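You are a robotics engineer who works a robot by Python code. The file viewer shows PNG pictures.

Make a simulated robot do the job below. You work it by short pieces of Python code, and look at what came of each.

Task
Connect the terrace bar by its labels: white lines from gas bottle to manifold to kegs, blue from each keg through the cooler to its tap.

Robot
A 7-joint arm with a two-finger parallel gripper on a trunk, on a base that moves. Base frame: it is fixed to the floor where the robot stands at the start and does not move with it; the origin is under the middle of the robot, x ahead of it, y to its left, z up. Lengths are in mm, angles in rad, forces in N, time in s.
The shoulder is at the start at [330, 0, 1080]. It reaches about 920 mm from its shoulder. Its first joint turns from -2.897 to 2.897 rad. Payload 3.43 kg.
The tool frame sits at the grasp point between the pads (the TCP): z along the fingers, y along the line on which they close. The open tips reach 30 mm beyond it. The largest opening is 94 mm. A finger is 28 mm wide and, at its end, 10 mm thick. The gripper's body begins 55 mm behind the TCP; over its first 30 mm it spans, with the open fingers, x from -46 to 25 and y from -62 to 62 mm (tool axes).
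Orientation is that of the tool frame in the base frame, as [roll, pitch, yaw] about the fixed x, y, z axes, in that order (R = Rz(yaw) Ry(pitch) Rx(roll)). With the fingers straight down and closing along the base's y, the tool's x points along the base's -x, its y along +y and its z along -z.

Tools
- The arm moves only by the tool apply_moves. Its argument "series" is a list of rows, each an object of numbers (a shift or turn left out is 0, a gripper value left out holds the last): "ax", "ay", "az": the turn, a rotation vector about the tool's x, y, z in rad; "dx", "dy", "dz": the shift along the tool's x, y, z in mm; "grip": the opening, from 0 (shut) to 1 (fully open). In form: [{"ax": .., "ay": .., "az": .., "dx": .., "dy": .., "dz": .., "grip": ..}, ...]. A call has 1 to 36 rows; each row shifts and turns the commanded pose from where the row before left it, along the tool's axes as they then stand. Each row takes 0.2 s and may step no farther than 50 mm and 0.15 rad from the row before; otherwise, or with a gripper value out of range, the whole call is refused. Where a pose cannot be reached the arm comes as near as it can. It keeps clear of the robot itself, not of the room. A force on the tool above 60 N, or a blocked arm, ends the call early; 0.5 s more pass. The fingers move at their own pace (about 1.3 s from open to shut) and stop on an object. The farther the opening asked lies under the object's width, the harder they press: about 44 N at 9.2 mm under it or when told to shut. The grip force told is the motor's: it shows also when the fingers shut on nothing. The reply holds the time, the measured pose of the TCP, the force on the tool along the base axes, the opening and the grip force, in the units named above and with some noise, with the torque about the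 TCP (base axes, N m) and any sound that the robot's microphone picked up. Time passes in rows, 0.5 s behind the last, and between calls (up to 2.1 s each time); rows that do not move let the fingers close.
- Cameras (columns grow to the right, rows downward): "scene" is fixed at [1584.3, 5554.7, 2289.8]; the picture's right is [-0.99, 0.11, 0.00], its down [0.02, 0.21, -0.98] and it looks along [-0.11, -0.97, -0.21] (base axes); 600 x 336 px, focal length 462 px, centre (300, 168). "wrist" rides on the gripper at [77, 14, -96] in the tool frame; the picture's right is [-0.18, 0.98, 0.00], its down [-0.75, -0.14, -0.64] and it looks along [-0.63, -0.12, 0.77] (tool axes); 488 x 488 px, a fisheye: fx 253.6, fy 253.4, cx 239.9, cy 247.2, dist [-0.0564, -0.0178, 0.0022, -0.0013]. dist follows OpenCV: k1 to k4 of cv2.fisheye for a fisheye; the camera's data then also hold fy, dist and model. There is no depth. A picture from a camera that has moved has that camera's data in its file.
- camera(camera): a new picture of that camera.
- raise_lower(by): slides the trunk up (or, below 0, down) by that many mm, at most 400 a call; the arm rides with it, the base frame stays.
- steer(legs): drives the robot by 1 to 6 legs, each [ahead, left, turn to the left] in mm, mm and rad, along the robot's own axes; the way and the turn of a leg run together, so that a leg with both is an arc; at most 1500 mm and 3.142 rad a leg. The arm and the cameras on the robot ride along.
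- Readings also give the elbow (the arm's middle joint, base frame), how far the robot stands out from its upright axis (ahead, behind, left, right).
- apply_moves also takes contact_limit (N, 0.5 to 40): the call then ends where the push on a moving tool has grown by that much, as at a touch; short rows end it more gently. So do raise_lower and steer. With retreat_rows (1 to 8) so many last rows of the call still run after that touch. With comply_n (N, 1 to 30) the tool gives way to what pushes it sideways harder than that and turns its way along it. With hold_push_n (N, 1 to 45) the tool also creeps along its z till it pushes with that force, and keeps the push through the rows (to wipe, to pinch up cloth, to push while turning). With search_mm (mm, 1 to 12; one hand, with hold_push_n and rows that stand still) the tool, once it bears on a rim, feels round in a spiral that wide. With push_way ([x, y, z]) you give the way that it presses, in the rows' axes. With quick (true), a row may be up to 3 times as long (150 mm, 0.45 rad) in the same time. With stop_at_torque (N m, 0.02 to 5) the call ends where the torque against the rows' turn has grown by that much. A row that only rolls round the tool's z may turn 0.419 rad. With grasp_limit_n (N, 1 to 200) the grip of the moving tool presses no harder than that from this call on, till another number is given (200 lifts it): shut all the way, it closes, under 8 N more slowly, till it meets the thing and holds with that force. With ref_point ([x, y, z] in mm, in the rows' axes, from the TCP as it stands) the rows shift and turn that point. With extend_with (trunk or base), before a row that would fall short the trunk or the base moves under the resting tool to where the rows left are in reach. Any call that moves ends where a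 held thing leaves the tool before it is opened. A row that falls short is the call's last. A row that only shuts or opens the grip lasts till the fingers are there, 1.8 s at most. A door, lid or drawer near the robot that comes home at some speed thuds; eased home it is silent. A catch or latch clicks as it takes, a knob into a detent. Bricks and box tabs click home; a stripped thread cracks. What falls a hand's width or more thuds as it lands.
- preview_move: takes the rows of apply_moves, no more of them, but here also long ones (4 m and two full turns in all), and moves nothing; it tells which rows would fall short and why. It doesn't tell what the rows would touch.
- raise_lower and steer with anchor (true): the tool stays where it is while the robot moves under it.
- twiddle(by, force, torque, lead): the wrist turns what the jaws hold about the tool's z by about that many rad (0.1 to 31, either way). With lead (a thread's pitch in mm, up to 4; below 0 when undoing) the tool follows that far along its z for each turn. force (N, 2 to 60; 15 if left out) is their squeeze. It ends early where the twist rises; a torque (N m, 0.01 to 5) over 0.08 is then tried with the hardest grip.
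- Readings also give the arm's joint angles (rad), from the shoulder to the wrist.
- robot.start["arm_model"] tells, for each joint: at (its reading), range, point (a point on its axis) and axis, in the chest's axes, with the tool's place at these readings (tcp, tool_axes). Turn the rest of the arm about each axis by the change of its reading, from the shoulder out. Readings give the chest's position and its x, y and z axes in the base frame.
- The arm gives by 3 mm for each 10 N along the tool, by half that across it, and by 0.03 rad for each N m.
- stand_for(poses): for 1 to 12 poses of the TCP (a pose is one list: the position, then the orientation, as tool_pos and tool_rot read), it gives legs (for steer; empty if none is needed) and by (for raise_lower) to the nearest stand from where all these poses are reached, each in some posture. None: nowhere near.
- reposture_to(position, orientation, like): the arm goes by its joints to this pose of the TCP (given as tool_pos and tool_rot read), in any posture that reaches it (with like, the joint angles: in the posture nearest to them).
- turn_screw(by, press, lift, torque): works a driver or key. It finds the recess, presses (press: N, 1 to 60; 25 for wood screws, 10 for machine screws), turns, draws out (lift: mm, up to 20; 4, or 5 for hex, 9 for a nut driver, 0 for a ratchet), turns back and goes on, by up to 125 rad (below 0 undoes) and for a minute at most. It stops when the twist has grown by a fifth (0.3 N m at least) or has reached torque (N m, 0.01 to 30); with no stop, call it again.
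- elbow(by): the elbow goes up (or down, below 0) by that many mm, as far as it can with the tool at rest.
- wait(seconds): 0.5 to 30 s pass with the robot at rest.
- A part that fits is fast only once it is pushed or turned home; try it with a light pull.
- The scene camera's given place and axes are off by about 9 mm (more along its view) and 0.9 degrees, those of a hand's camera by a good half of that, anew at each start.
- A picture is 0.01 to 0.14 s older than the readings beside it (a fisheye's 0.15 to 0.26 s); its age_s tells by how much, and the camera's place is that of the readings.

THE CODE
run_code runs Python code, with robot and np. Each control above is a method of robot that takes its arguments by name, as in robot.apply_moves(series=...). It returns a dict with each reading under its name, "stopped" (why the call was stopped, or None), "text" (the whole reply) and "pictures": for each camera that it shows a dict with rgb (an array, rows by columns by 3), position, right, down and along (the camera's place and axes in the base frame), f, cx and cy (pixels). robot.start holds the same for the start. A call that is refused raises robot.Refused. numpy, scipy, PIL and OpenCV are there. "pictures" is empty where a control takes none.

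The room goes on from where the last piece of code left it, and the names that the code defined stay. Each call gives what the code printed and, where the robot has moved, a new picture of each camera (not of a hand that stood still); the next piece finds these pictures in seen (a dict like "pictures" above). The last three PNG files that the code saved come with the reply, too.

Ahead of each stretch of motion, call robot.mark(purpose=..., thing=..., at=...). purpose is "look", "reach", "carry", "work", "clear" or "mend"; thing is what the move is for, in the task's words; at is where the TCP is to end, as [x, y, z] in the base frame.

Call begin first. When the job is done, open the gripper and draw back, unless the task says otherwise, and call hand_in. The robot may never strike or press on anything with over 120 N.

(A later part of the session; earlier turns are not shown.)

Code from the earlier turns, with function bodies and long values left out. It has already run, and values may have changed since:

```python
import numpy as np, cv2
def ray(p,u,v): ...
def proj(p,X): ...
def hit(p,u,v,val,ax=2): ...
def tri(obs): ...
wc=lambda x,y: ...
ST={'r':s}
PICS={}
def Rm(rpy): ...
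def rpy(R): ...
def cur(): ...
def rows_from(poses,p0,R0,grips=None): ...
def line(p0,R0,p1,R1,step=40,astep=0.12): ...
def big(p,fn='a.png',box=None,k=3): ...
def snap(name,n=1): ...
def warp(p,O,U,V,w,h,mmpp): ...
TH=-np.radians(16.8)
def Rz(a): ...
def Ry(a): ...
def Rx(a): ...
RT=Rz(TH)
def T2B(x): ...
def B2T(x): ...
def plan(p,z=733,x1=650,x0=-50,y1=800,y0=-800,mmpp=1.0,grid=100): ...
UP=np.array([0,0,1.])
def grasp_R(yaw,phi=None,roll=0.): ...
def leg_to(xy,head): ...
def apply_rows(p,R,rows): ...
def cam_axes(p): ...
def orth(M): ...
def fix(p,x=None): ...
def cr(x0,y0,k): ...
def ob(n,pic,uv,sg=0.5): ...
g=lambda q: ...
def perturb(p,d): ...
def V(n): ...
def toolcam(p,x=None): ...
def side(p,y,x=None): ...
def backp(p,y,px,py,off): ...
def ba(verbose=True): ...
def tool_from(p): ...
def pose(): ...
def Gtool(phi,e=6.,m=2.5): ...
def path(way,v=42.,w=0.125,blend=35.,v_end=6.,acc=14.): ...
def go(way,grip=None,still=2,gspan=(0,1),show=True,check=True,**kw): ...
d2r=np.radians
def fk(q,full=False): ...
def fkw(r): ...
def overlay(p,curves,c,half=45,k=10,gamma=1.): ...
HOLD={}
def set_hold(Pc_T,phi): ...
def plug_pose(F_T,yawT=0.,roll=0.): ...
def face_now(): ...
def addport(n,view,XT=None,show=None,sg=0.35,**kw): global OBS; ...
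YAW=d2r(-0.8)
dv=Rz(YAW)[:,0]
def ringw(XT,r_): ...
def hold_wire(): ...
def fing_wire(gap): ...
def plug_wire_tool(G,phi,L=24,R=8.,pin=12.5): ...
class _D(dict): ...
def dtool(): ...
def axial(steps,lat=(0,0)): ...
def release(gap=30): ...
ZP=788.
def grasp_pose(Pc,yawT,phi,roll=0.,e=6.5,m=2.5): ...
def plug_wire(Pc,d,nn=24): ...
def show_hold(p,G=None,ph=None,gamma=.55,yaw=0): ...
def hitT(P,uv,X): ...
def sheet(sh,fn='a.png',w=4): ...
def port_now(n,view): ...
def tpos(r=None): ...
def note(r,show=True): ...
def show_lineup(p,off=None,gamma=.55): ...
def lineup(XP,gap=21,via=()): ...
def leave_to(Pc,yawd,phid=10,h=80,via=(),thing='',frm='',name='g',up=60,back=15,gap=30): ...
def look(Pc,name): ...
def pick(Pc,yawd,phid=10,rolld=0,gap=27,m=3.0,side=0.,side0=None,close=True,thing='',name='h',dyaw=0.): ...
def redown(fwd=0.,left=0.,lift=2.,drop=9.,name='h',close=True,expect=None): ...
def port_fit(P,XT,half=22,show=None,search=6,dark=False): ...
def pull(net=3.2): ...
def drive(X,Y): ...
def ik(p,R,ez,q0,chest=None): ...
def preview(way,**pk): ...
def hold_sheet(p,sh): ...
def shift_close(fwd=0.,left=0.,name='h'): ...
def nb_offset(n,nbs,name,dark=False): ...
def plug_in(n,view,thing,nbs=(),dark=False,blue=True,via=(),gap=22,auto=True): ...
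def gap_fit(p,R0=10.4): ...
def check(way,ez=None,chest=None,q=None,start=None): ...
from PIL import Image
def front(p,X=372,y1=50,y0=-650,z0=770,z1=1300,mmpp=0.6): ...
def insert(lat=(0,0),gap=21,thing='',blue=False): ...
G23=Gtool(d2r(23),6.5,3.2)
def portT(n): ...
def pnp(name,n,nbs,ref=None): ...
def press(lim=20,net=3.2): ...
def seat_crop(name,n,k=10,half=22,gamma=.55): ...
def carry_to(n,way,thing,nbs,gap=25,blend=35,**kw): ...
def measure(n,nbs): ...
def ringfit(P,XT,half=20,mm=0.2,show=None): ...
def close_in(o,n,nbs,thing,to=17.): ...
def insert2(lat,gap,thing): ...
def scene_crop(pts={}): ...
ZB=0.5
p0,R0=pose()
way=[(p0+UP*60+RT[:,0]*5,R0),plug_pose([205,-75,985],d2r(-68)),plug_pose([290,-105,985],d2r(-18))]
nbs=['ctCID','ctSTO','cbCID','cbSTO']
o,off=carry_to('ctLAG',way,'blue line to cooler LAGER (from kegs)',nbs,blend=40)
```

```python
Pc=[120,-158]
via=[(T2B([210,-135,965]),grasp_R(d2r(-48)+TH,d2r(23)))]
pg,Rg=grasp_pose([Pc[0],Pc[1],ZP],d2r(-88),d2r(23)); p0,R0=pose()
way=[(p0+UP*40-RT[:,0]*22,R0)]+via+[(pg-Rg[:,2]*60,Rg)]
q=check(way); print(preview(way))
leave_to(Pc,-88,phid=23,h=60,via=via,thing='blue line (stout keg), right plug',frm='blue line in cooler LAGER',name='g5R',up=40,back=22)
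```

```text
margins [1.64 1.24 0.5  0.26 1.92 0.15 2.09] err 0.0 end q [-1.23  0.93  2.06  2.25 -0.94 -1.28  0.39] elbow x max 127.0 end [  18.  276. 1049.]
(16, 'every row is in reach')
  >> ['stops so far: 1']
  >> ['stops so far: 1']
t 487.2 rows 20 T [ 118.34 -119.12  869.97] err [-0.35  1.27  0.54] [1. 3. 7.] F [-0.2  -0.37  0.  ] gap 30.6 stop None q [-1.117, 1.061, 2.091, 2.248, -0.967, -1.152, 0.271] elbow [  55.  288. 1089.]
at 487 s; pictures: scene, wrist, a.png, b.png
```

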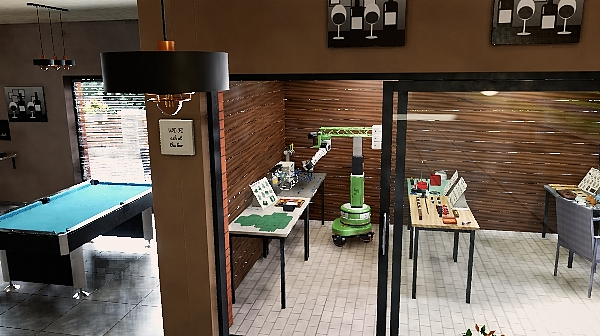

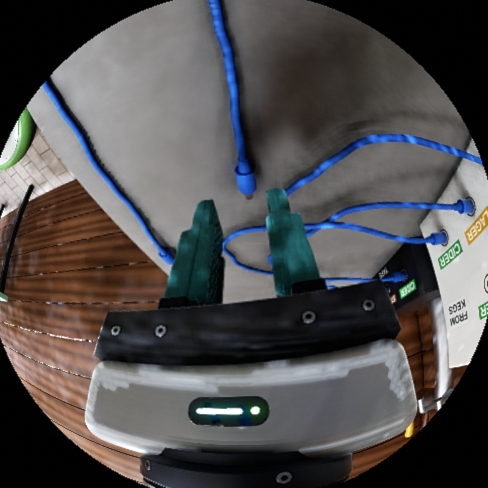

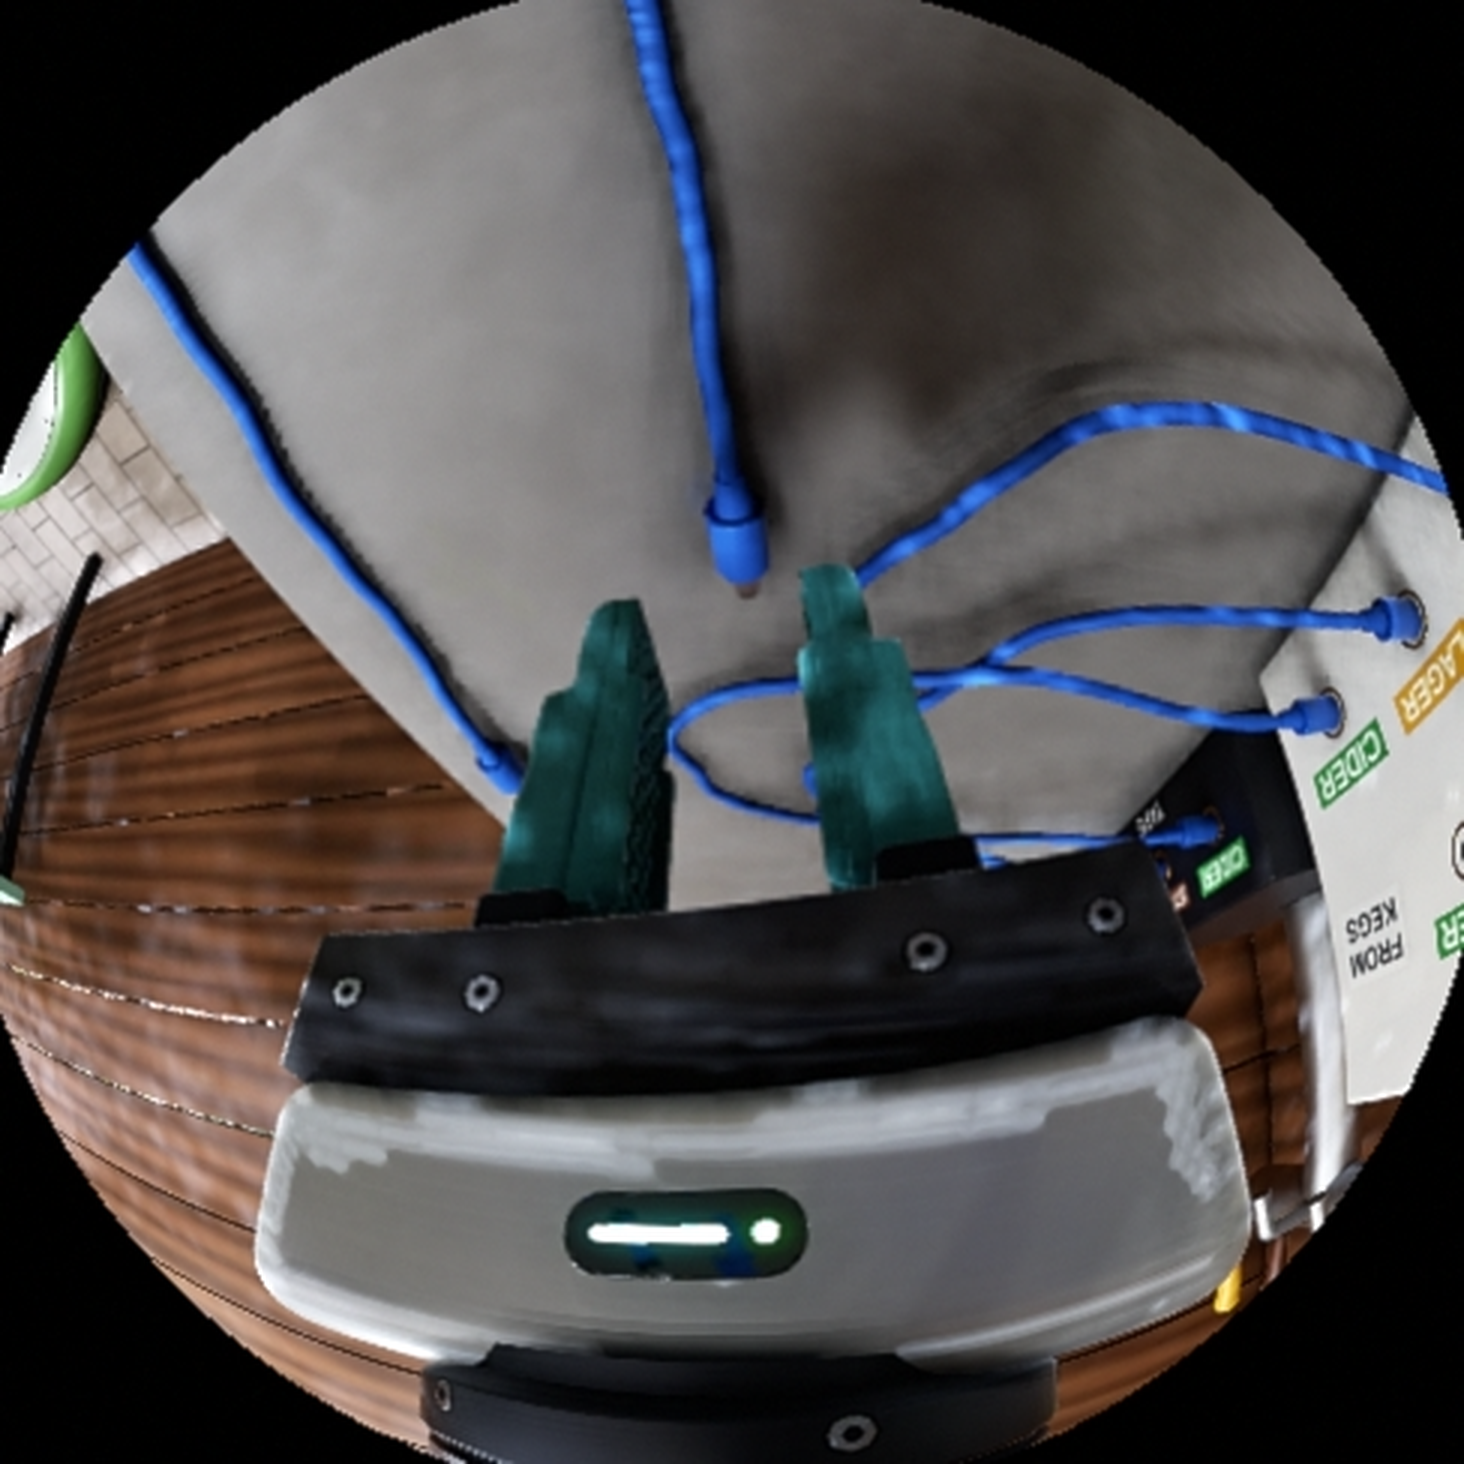

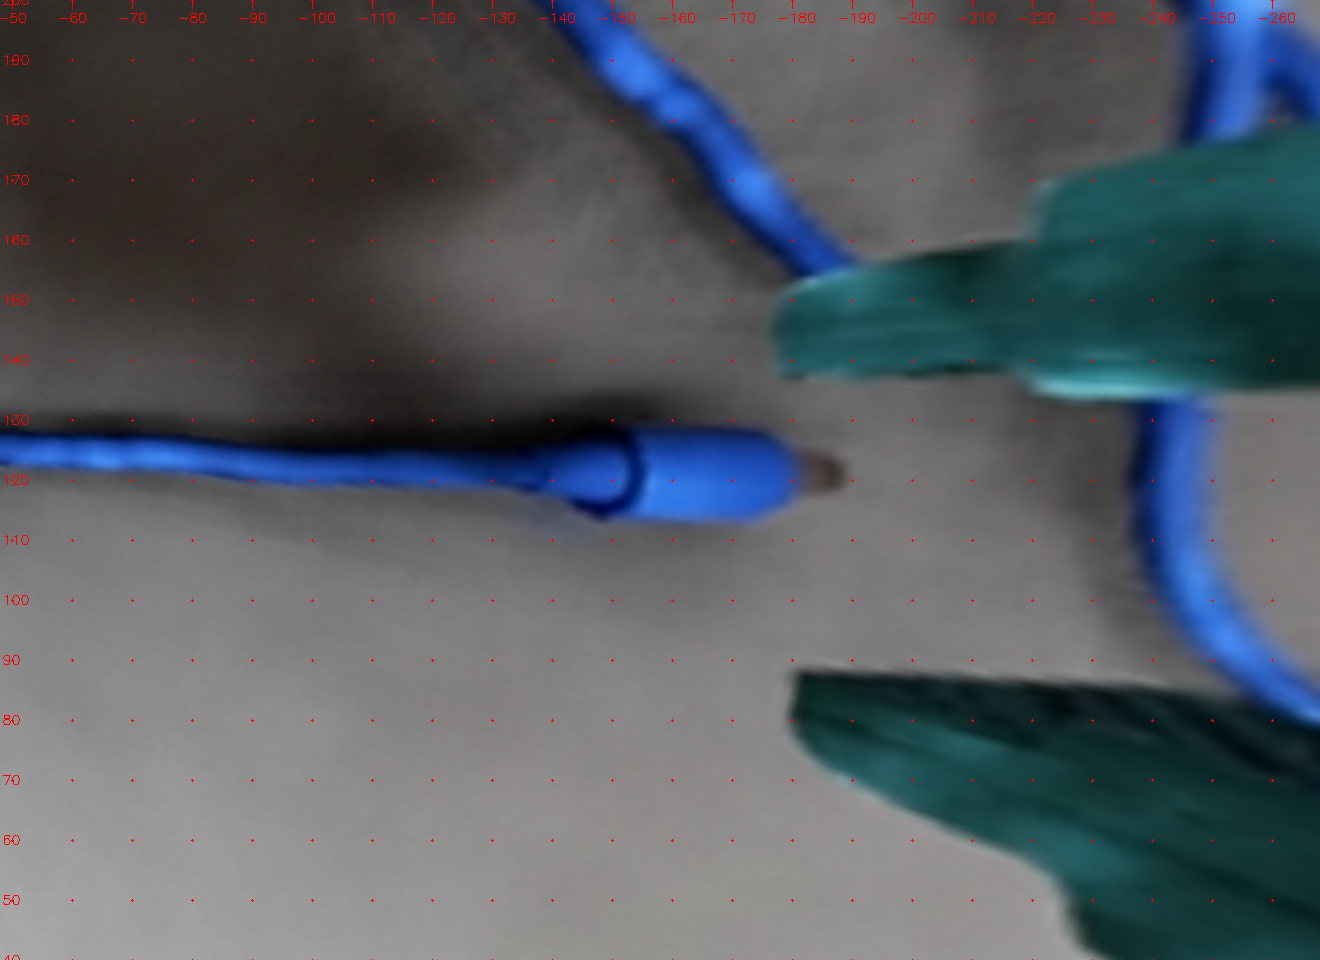

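```python
pick([121,-158.2],-90,phid=23,gap=28,m=3.6,close=False,thing='blue line (stout keg), right plug',name='h5R'); print(ST['r']['joint angles'],B2T(ST['r']['elbow']))
pc,Rc=pose(); print('lowest',min(B2T(pc+Rc@np.array([13,y,30]))[2] for y in(-20,20)))
Image.fromarray(np.hstack([cv2.resize(show_hold(PICS[k],G23,d2r(24.5),gamma=.45),(600,600)) for k in ('h5R_open','h3L_open')])).save('a.png')
```

```text
>> ['stops so far: 1', 'stopped in row 13']
touch True off plan [ 0.39 -3.76  0.35] F [-0.26 -0.18  0.4 ]
[-1.038, 0.976, 2.152, 2.091, -0.895, -1.073, 0.328] [  65.21  257.33 1061.4 ]
lowest 780.990863308638
at 491 s; pictures: scene, wrist, a.png
```

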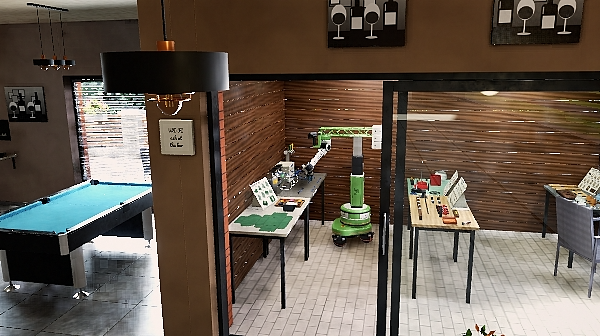

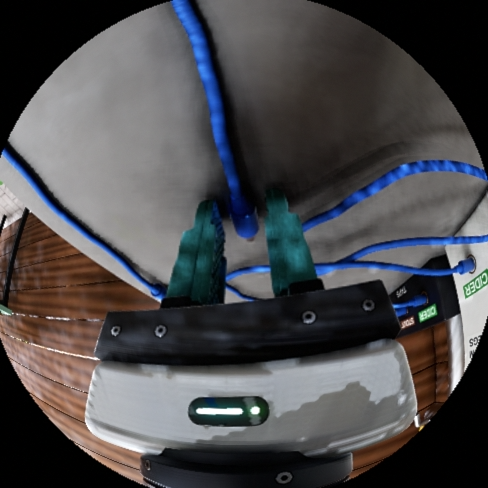

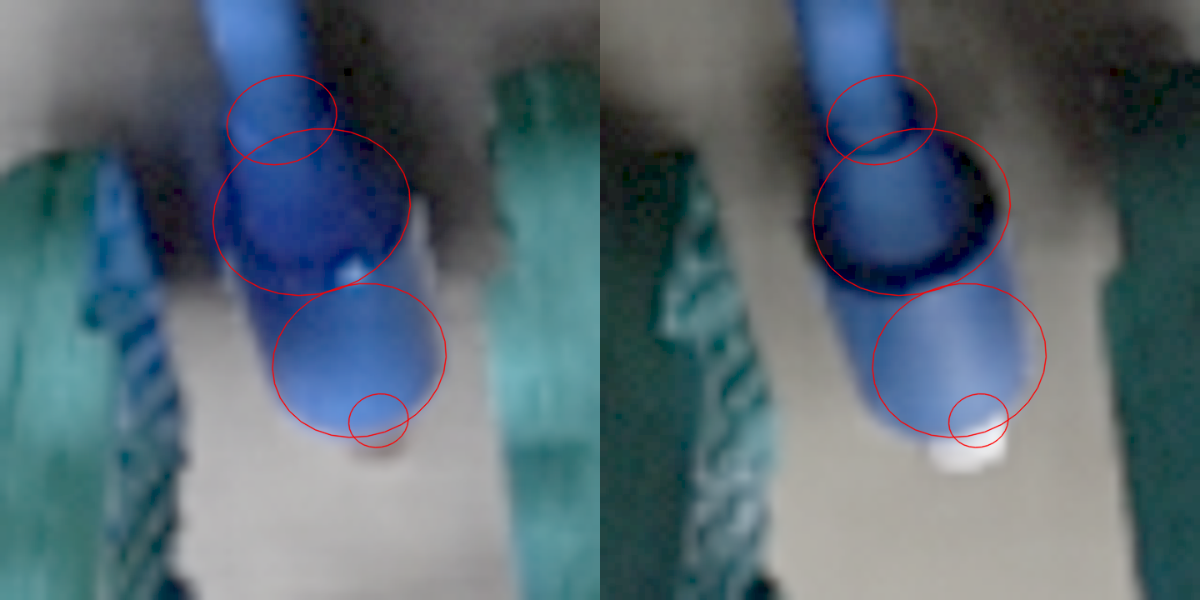

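```python
HOLD.update(G=G23,phi=d2r(23)); shift_close(fwd=-1.4,name='h5R')
HOLD.update(G=G23,phi=d2r(24.5),light=True)
Image.fromarray(np.hstack([cv2.resize(show_hold(PICS[k],G23,d2r(24.5),gamma=.45),(600,600)) for k in ('h5R','h6R')])).save('a.png')
```

```text
t 493.1 T [ 120.07 -143.73  813.5 ] F [0.05 0.54 0.  ] gap 14.2 44.4 ['stops so far: 1']
at 493 s; pictures: scene, wrist, a.png
```

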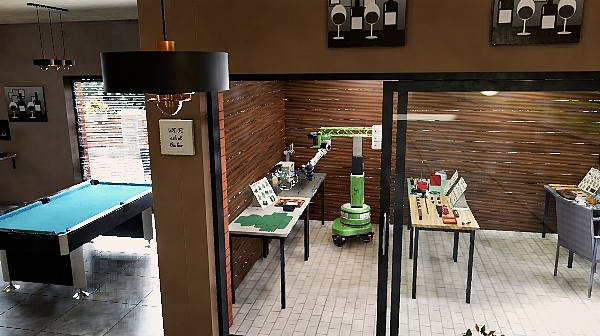

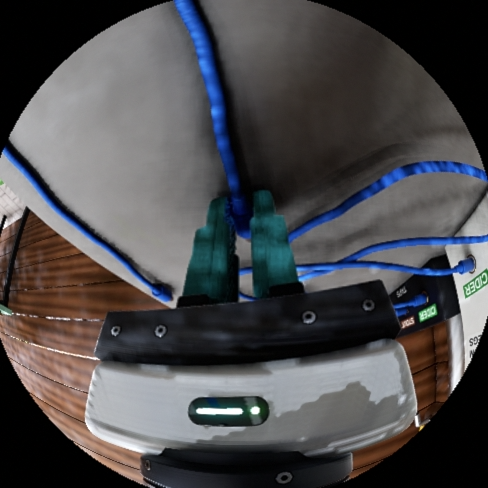

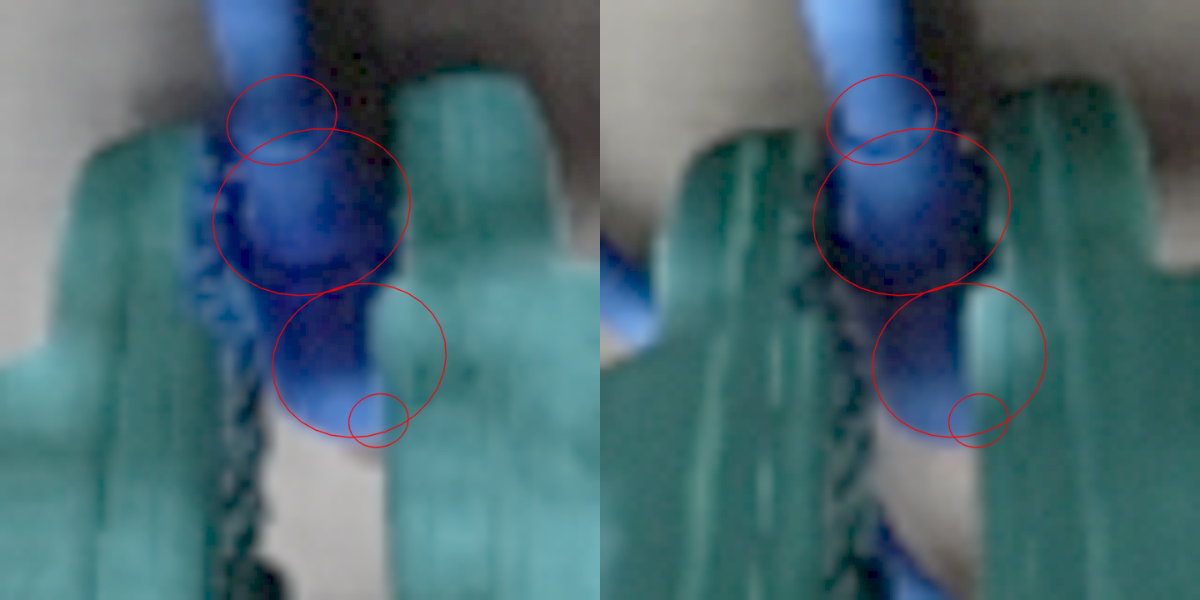

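```python
P=fix(PICS['home'])
for uv in [(243,160),(262,130),(300,98),(350,80),(425,76)]: print(uv,[B2T(hit(P,uv[0],uv[1],z)).round(0).tolist() for z in (915,895)])
def carry_to(n,way,thing,nbs,gap=25,blend=35,pre=(25,5),**kw):
    XP=portT(n); tgt=plug_pose(XP-dv*gap+UP*ZB,YAW); pr=plug_pose(XP-dv*(gap+pre[0])+UP*(ZB+pre[1]),YAW)
    robot.mark(purpose='carry',thing=thing,at=list(plug_pose(XP,YAW)[0]))
    r=go(list(way)+[pr,tgt],still=4,blend=blend,**kw); HOLD['XP']=XP
    return measure(n,nbs)
HOLD.update(G=Gtool(d2r(23),6.5,2.7)); ZB=0.3; p0,R0=pose()
way=[(p0+UP*65+RT[:,0]*5,R0),plug_pose([190,-115,965],d2r(-58)),plug_pose([295,-45,978],d2r(-12))]
check(way+[plug_pose(portT('ctSTO'),YAW)],ez=-190)
nbs=['ctCID','ctLAG','cidOUT','mCID']
o,off=carry_to('ctSTO',way,'blue line to cooler STOUT (from kegs)',nbs,gap=24,pre=(10,28),blend=30)
```

```text
(243, 160) [[317.0, -98.0, 915.0], [335.0, -99.0, 895.0]]
(262, 130) [[300.0, -86.0, 915.0], [315.0, -85.0, 895.0]]
(300, 98) [[285.0, -68.0, 915.0], [297.0, -63.0, 895.0]]
(350, 80) [[276.0, -44.0, 915.0], [286.0, -34.0, 895.0]]
(425, 76) [[266.0, 2.0, 915.0], [274.0, 21.0, 895.0]]
margins [1.72 1.08 0.41 0.15 1.84 0.33 2.08] err 0.0 end q [-0.97  1.03  1.55  2.01 -0.73 -1.55 -0.92] elbow x max 103.0 end [ 101.  259. 1094.]
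  >> ['stops so far: 1']
t 497.6 rows 22 T [323.23 -28.35 943.  ] err [ 0.41  1.51 -2.61] [-4.  2. -6.] F [-0.03  0.1   0.1 ] gap 14.2 stop None q [-1.038, 0.925, 1.538, 2.091, -0.668, -1.628, -0.864] elbow [  73.  257. 1060.]
  ctCID [ 0.   0.2 -0.6] 0.02
  ctLAG [-0.  -1.  -0.2] 0.051
  cidOUT [-0.  -2.8 -1.4] 0.022
  mCID [-0.  -1.   0.8] 0.02
shift [ 1.2 -1.4 -0.7] sd [0.4 0.3 0.3] res [-0.2  0.1  0.3 -0.2  0.5  0.5 -0.7 -0.1] => gap,left,up [24.88 -2.48  1.87]
between the fingers: left,up [-0.5   2.75]
at 498 s; pictures: scene, wrist, c.png, a.png, b.png
```

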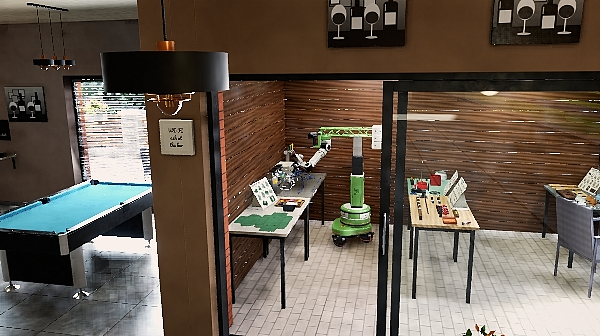

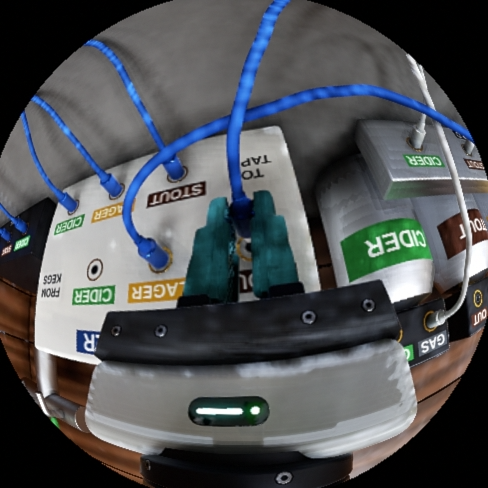

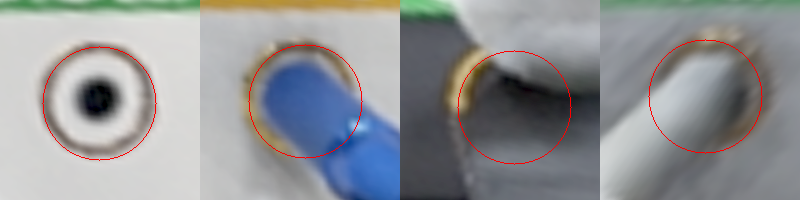

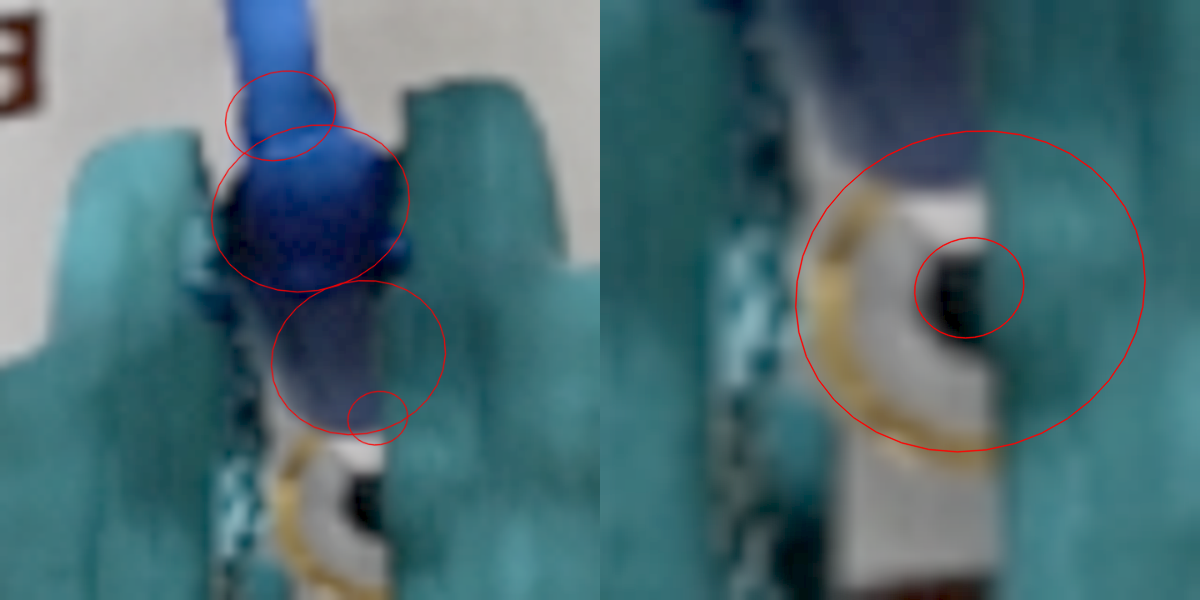

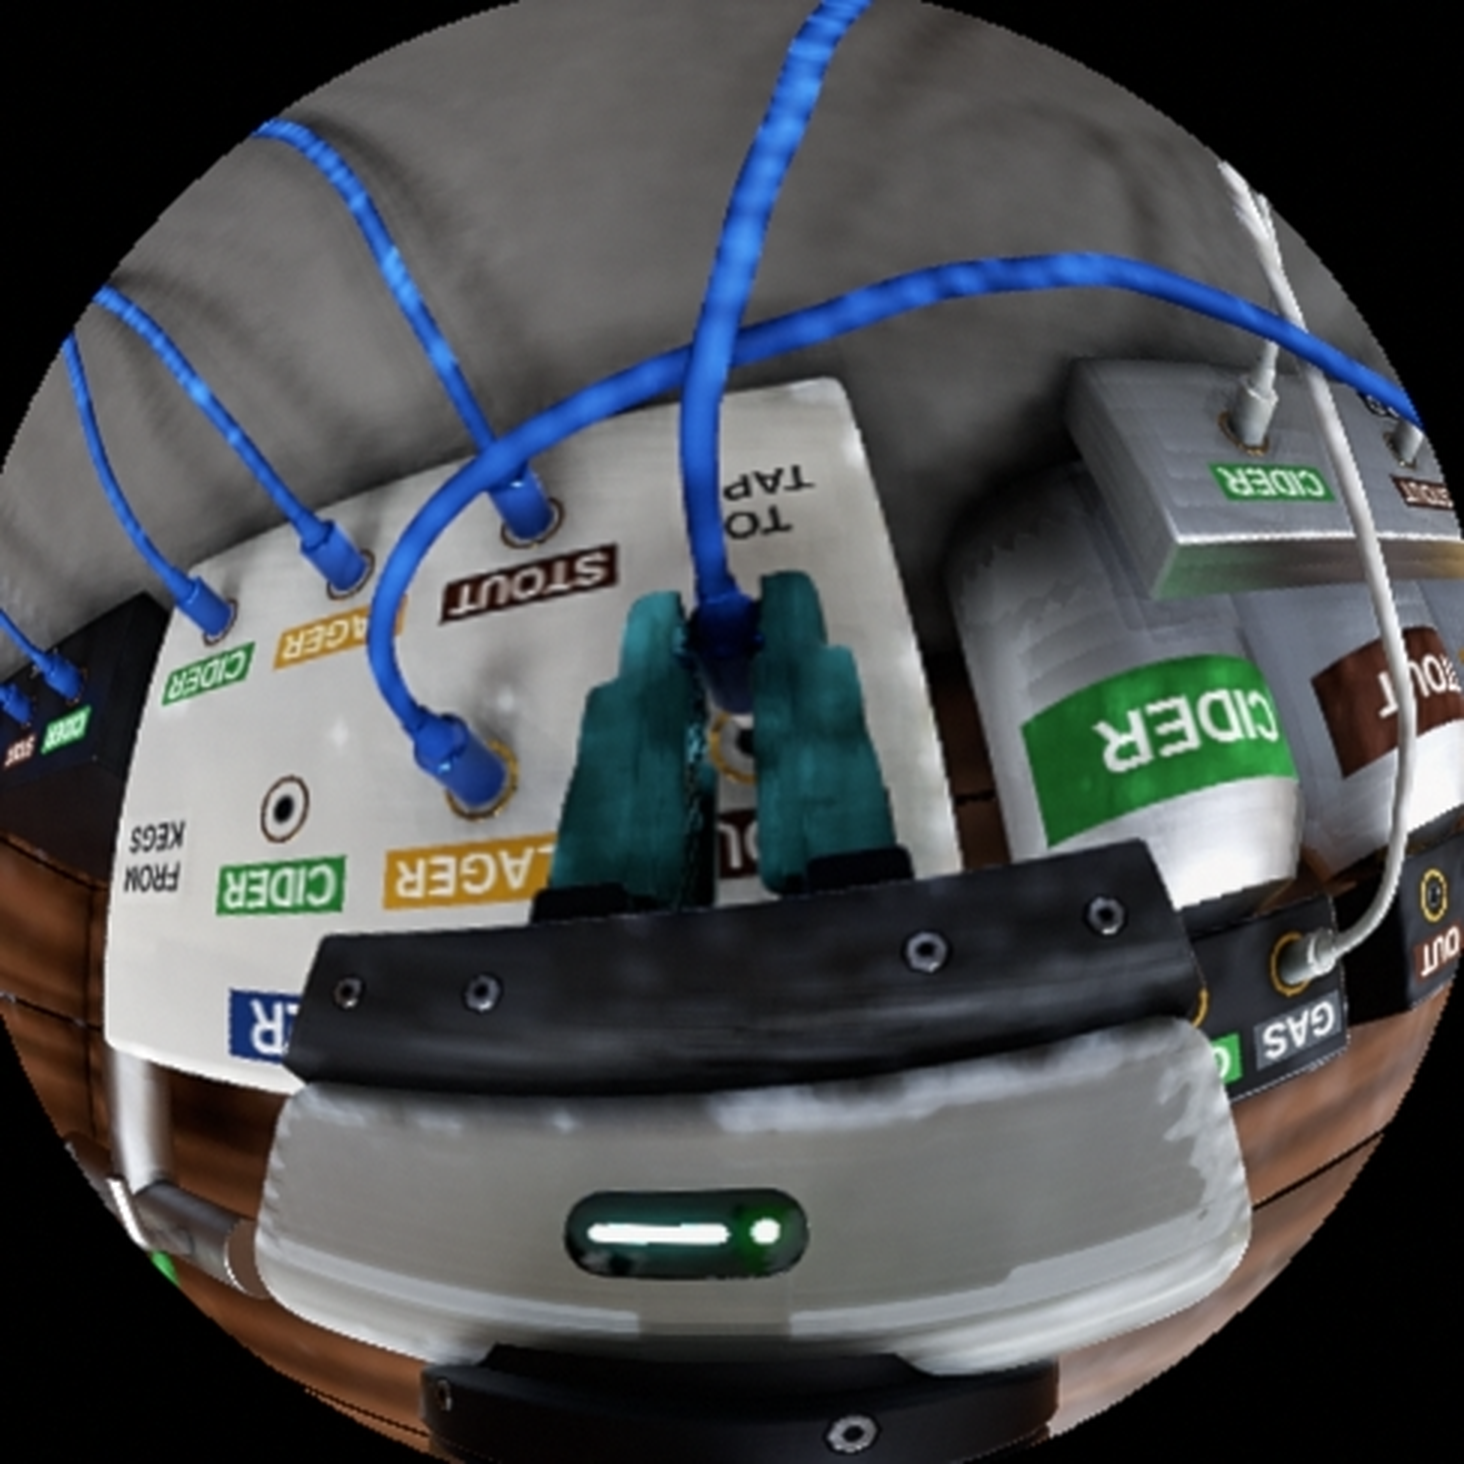

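```python
nbs=['ctCID','ctLAG','mCID']; o=pnp('i_ctSTO','ctSTO',nbs)
o,off=close_in(np.array([o[0],-0.7,2.7]),'ctSTO',nbs,'blue line to cooler STOUT (from kegs)',to=17.5)
```

```text
ctCID [ 0.   0.2 -0.6] 0.02
  ctLAG [-0.  -1.  -0.2] 0.051
  mCID [-0.  -1.   0.8] 0.02
shift [ 0.5 -1.  -0.3] sd [0.5 0.5 0.3] res [-0.4  0.2  0.4 -0.1 -0.1 -0.1] => gap,left,up [24.18 -2.1   2.3 ]
t 498.9 T [330.49 -30.06 946.8 ] F [ 0.33  0.62 -0.2 ] gap 14.2 44.0 ['stops so far: 1']
  ctCID [ 0.   0.4 -1. ] 0.022
  ctLAG [-0.  -0.8 -1.2] 0.048
  mCID [-0.  -0.6 -0.4] 0.021
shift [ 0.3 -0.7 -1.1] sd [0.5 0.5 0.3] res [-0.4 -0.1  0.4  0.1 -0.1 -0.1] => gap,left,up [16.45 -0.74 -2.03]
between the fingers: left,up [ 0.75 -1.25]
at 499 s; pictures: scene, wrist, c.png, a.png, b.png
```

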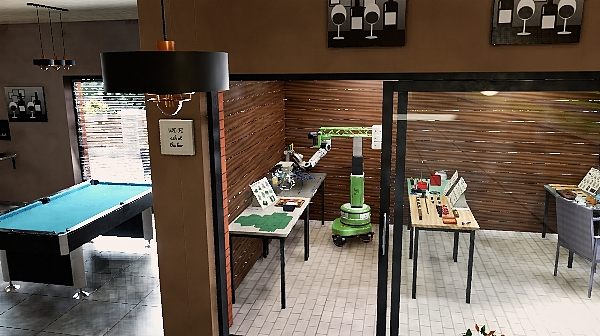

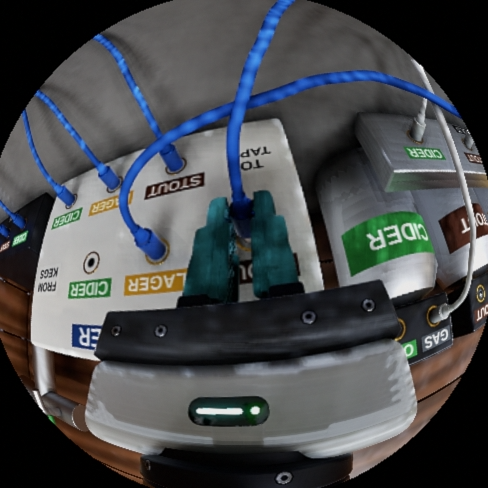

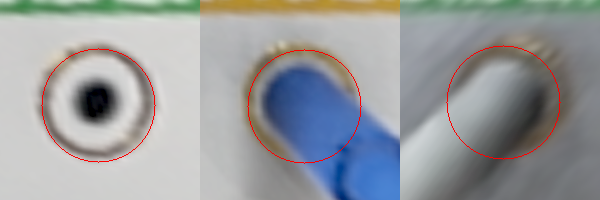

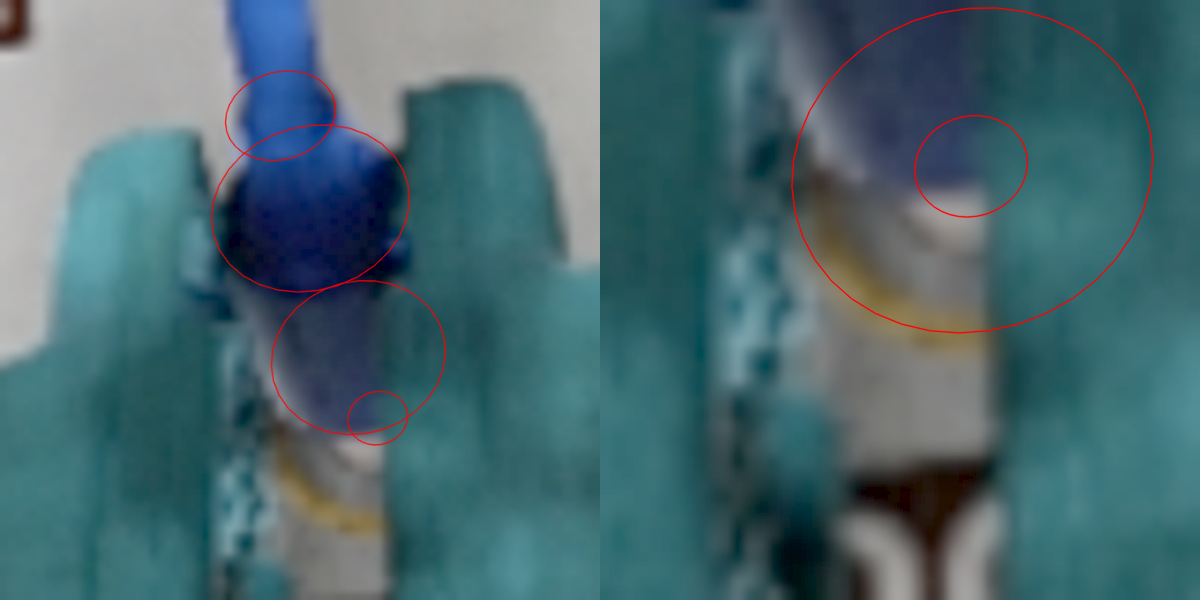

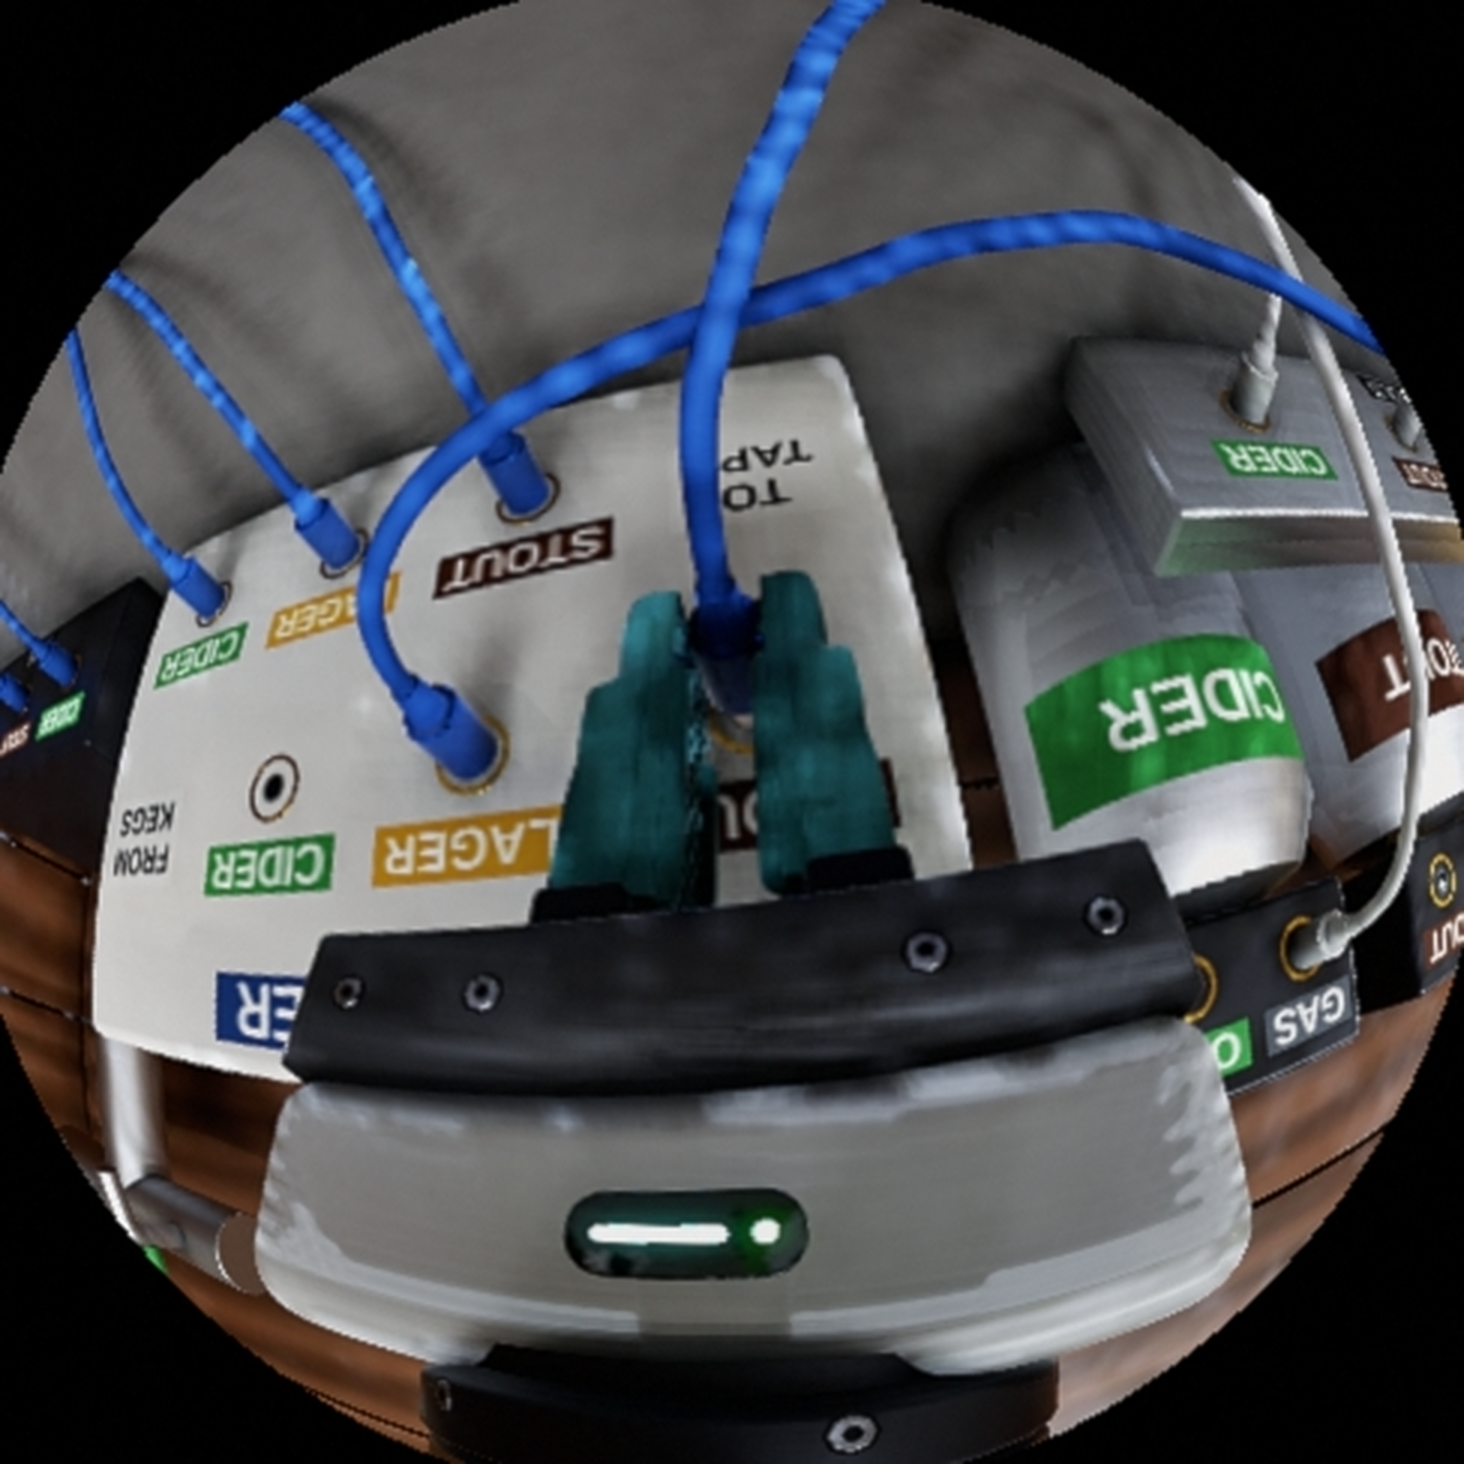

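```python
print(insert2((0.5,-1.5),o[0],'blue line into cooler STOUT (from kegs)')); print(B2T(ST['r']['elbow']))
```

```text
t 500.8 T [338.26 -30.53 945.6 ] F [-4.84  1.15 -1.3 ] gap 14.2 43.6 ['stops so far: 1']
advance 7.8
t 504.2 T [347.99 -29.89 946.  ] F [-6.53  0.53  1.2 ] gap 14.2 44.0 ['heard: snap', 'stops so far: 1', 'stopped in row 15']
advance [17.5  0.2 -0.8]
t 506.4 T [347.61 -30.01 945.6 ] F [2.53 0.97 1.4 ] gap 14.2 44.2 ['stops so far: 1', 'stopped in row 8:']
pull 8.0 moved -0.4
True
[  92.26  244.19 1069.  ]
at 506 s; pictures: scene, wrist, b.png
```

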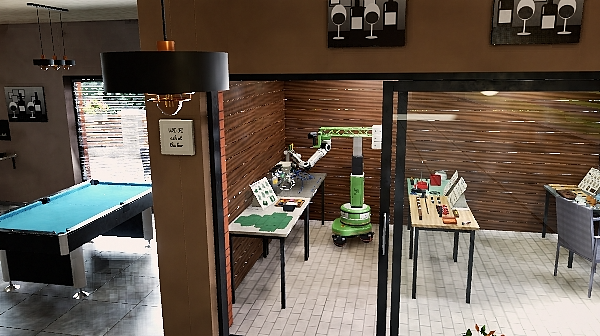

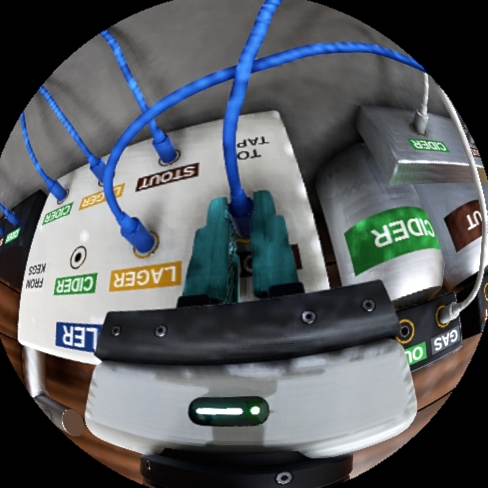

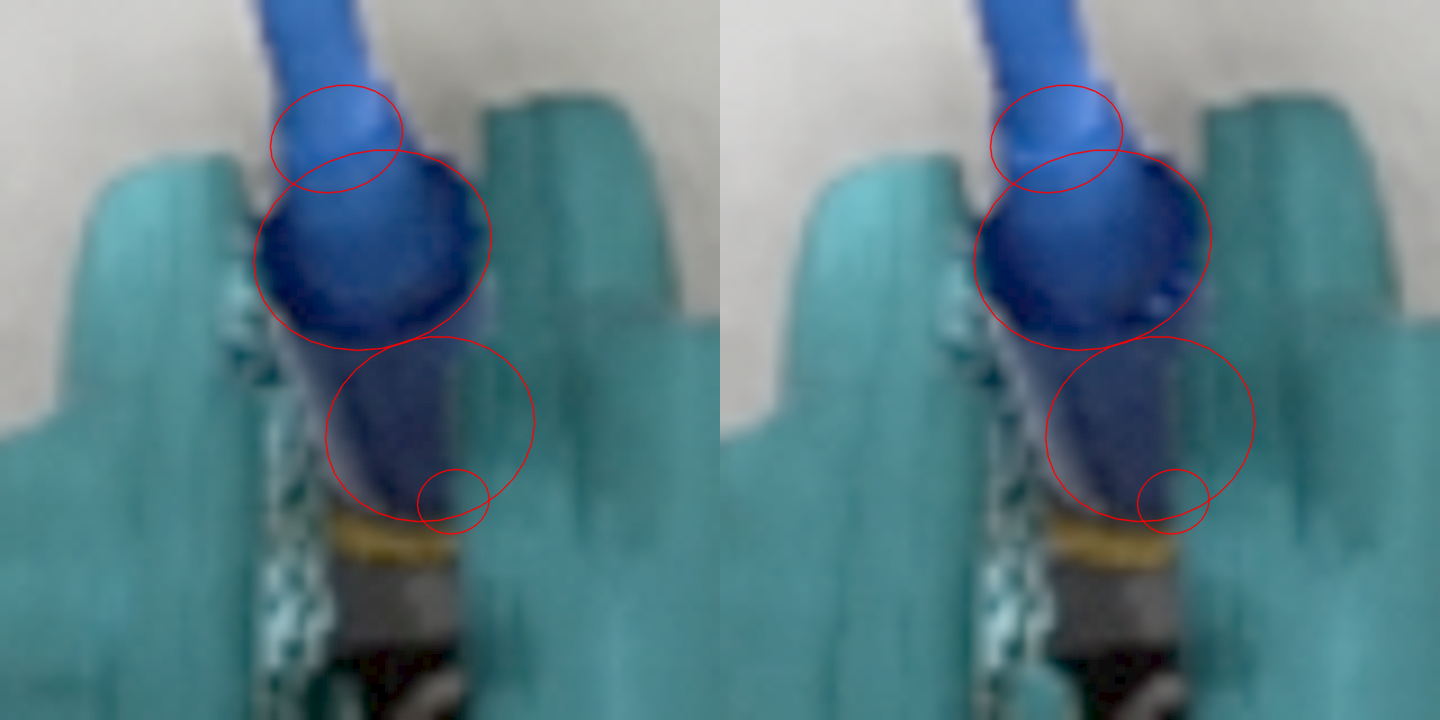

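```python
scene_crop()
```

```text
at 506 s; pictures: a.png
```

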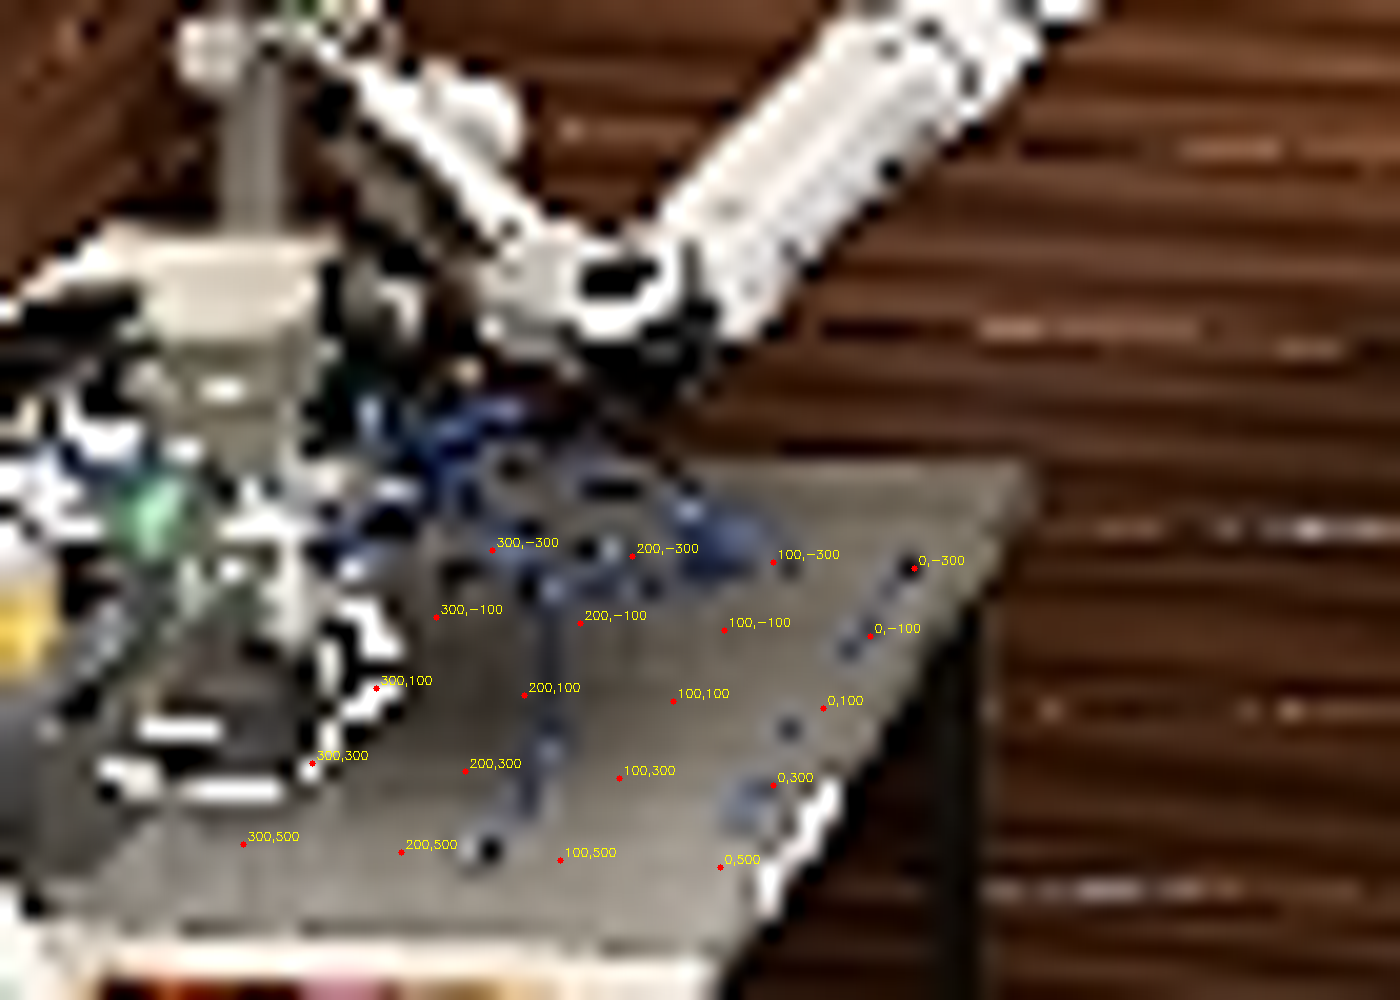

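```python
Pc=[148,492]
via=[(T2B([205,50,1005]),grasp_R(d2r(30)+TH,d2r(19))),(T2B([115,300,960]),grasp_R(d2r(72)+TH,d2r(12)))]
pg,Rg=grasp_pose([Pc[0],Pc[1],ZP],d2r(89),d2r(10)); p0,R0=pose()
way=[(p0+UP*48-RT[:,0]*20,R0)]+via+[(pg-Rg[:,2]*60,Rg)]
q=check(way,ez=-170); print(preview(way))
leave_to(Pc,89,phid=10,h=60,via=via,thing='blue line (stout keg), free plug',frm='blue line in cooler STOUT',name='g5L',up=48,back=20)
```

```text
margins [0.85 1.06 0.92 0.13 1.93 0.08 1.49] err 0.0 end q [-1.86  1.09  1.56  1.47 -0.93 -1.47 -1.19] elbow x max 113.0 end [-169.  344. 1114.]
(20, 'every row is in reach')
  >> ['stops so far: 1']
  >> ['stops so far: 1']
t 512.1 rows 24 T [146.87 476.7  873.84] err [-0.8   3.63  1.45] [ 2. -4.  2.] F [-0.55  0.77  0.2 ] gap 30.6 stop None q [-1.836, 1.218, 1.705, 1.445, -1.065, -1.342, -1.255] elbow [-167.  363. 1152.]
at 512 s; pictures: scene, wrist, a.png, b.png
```

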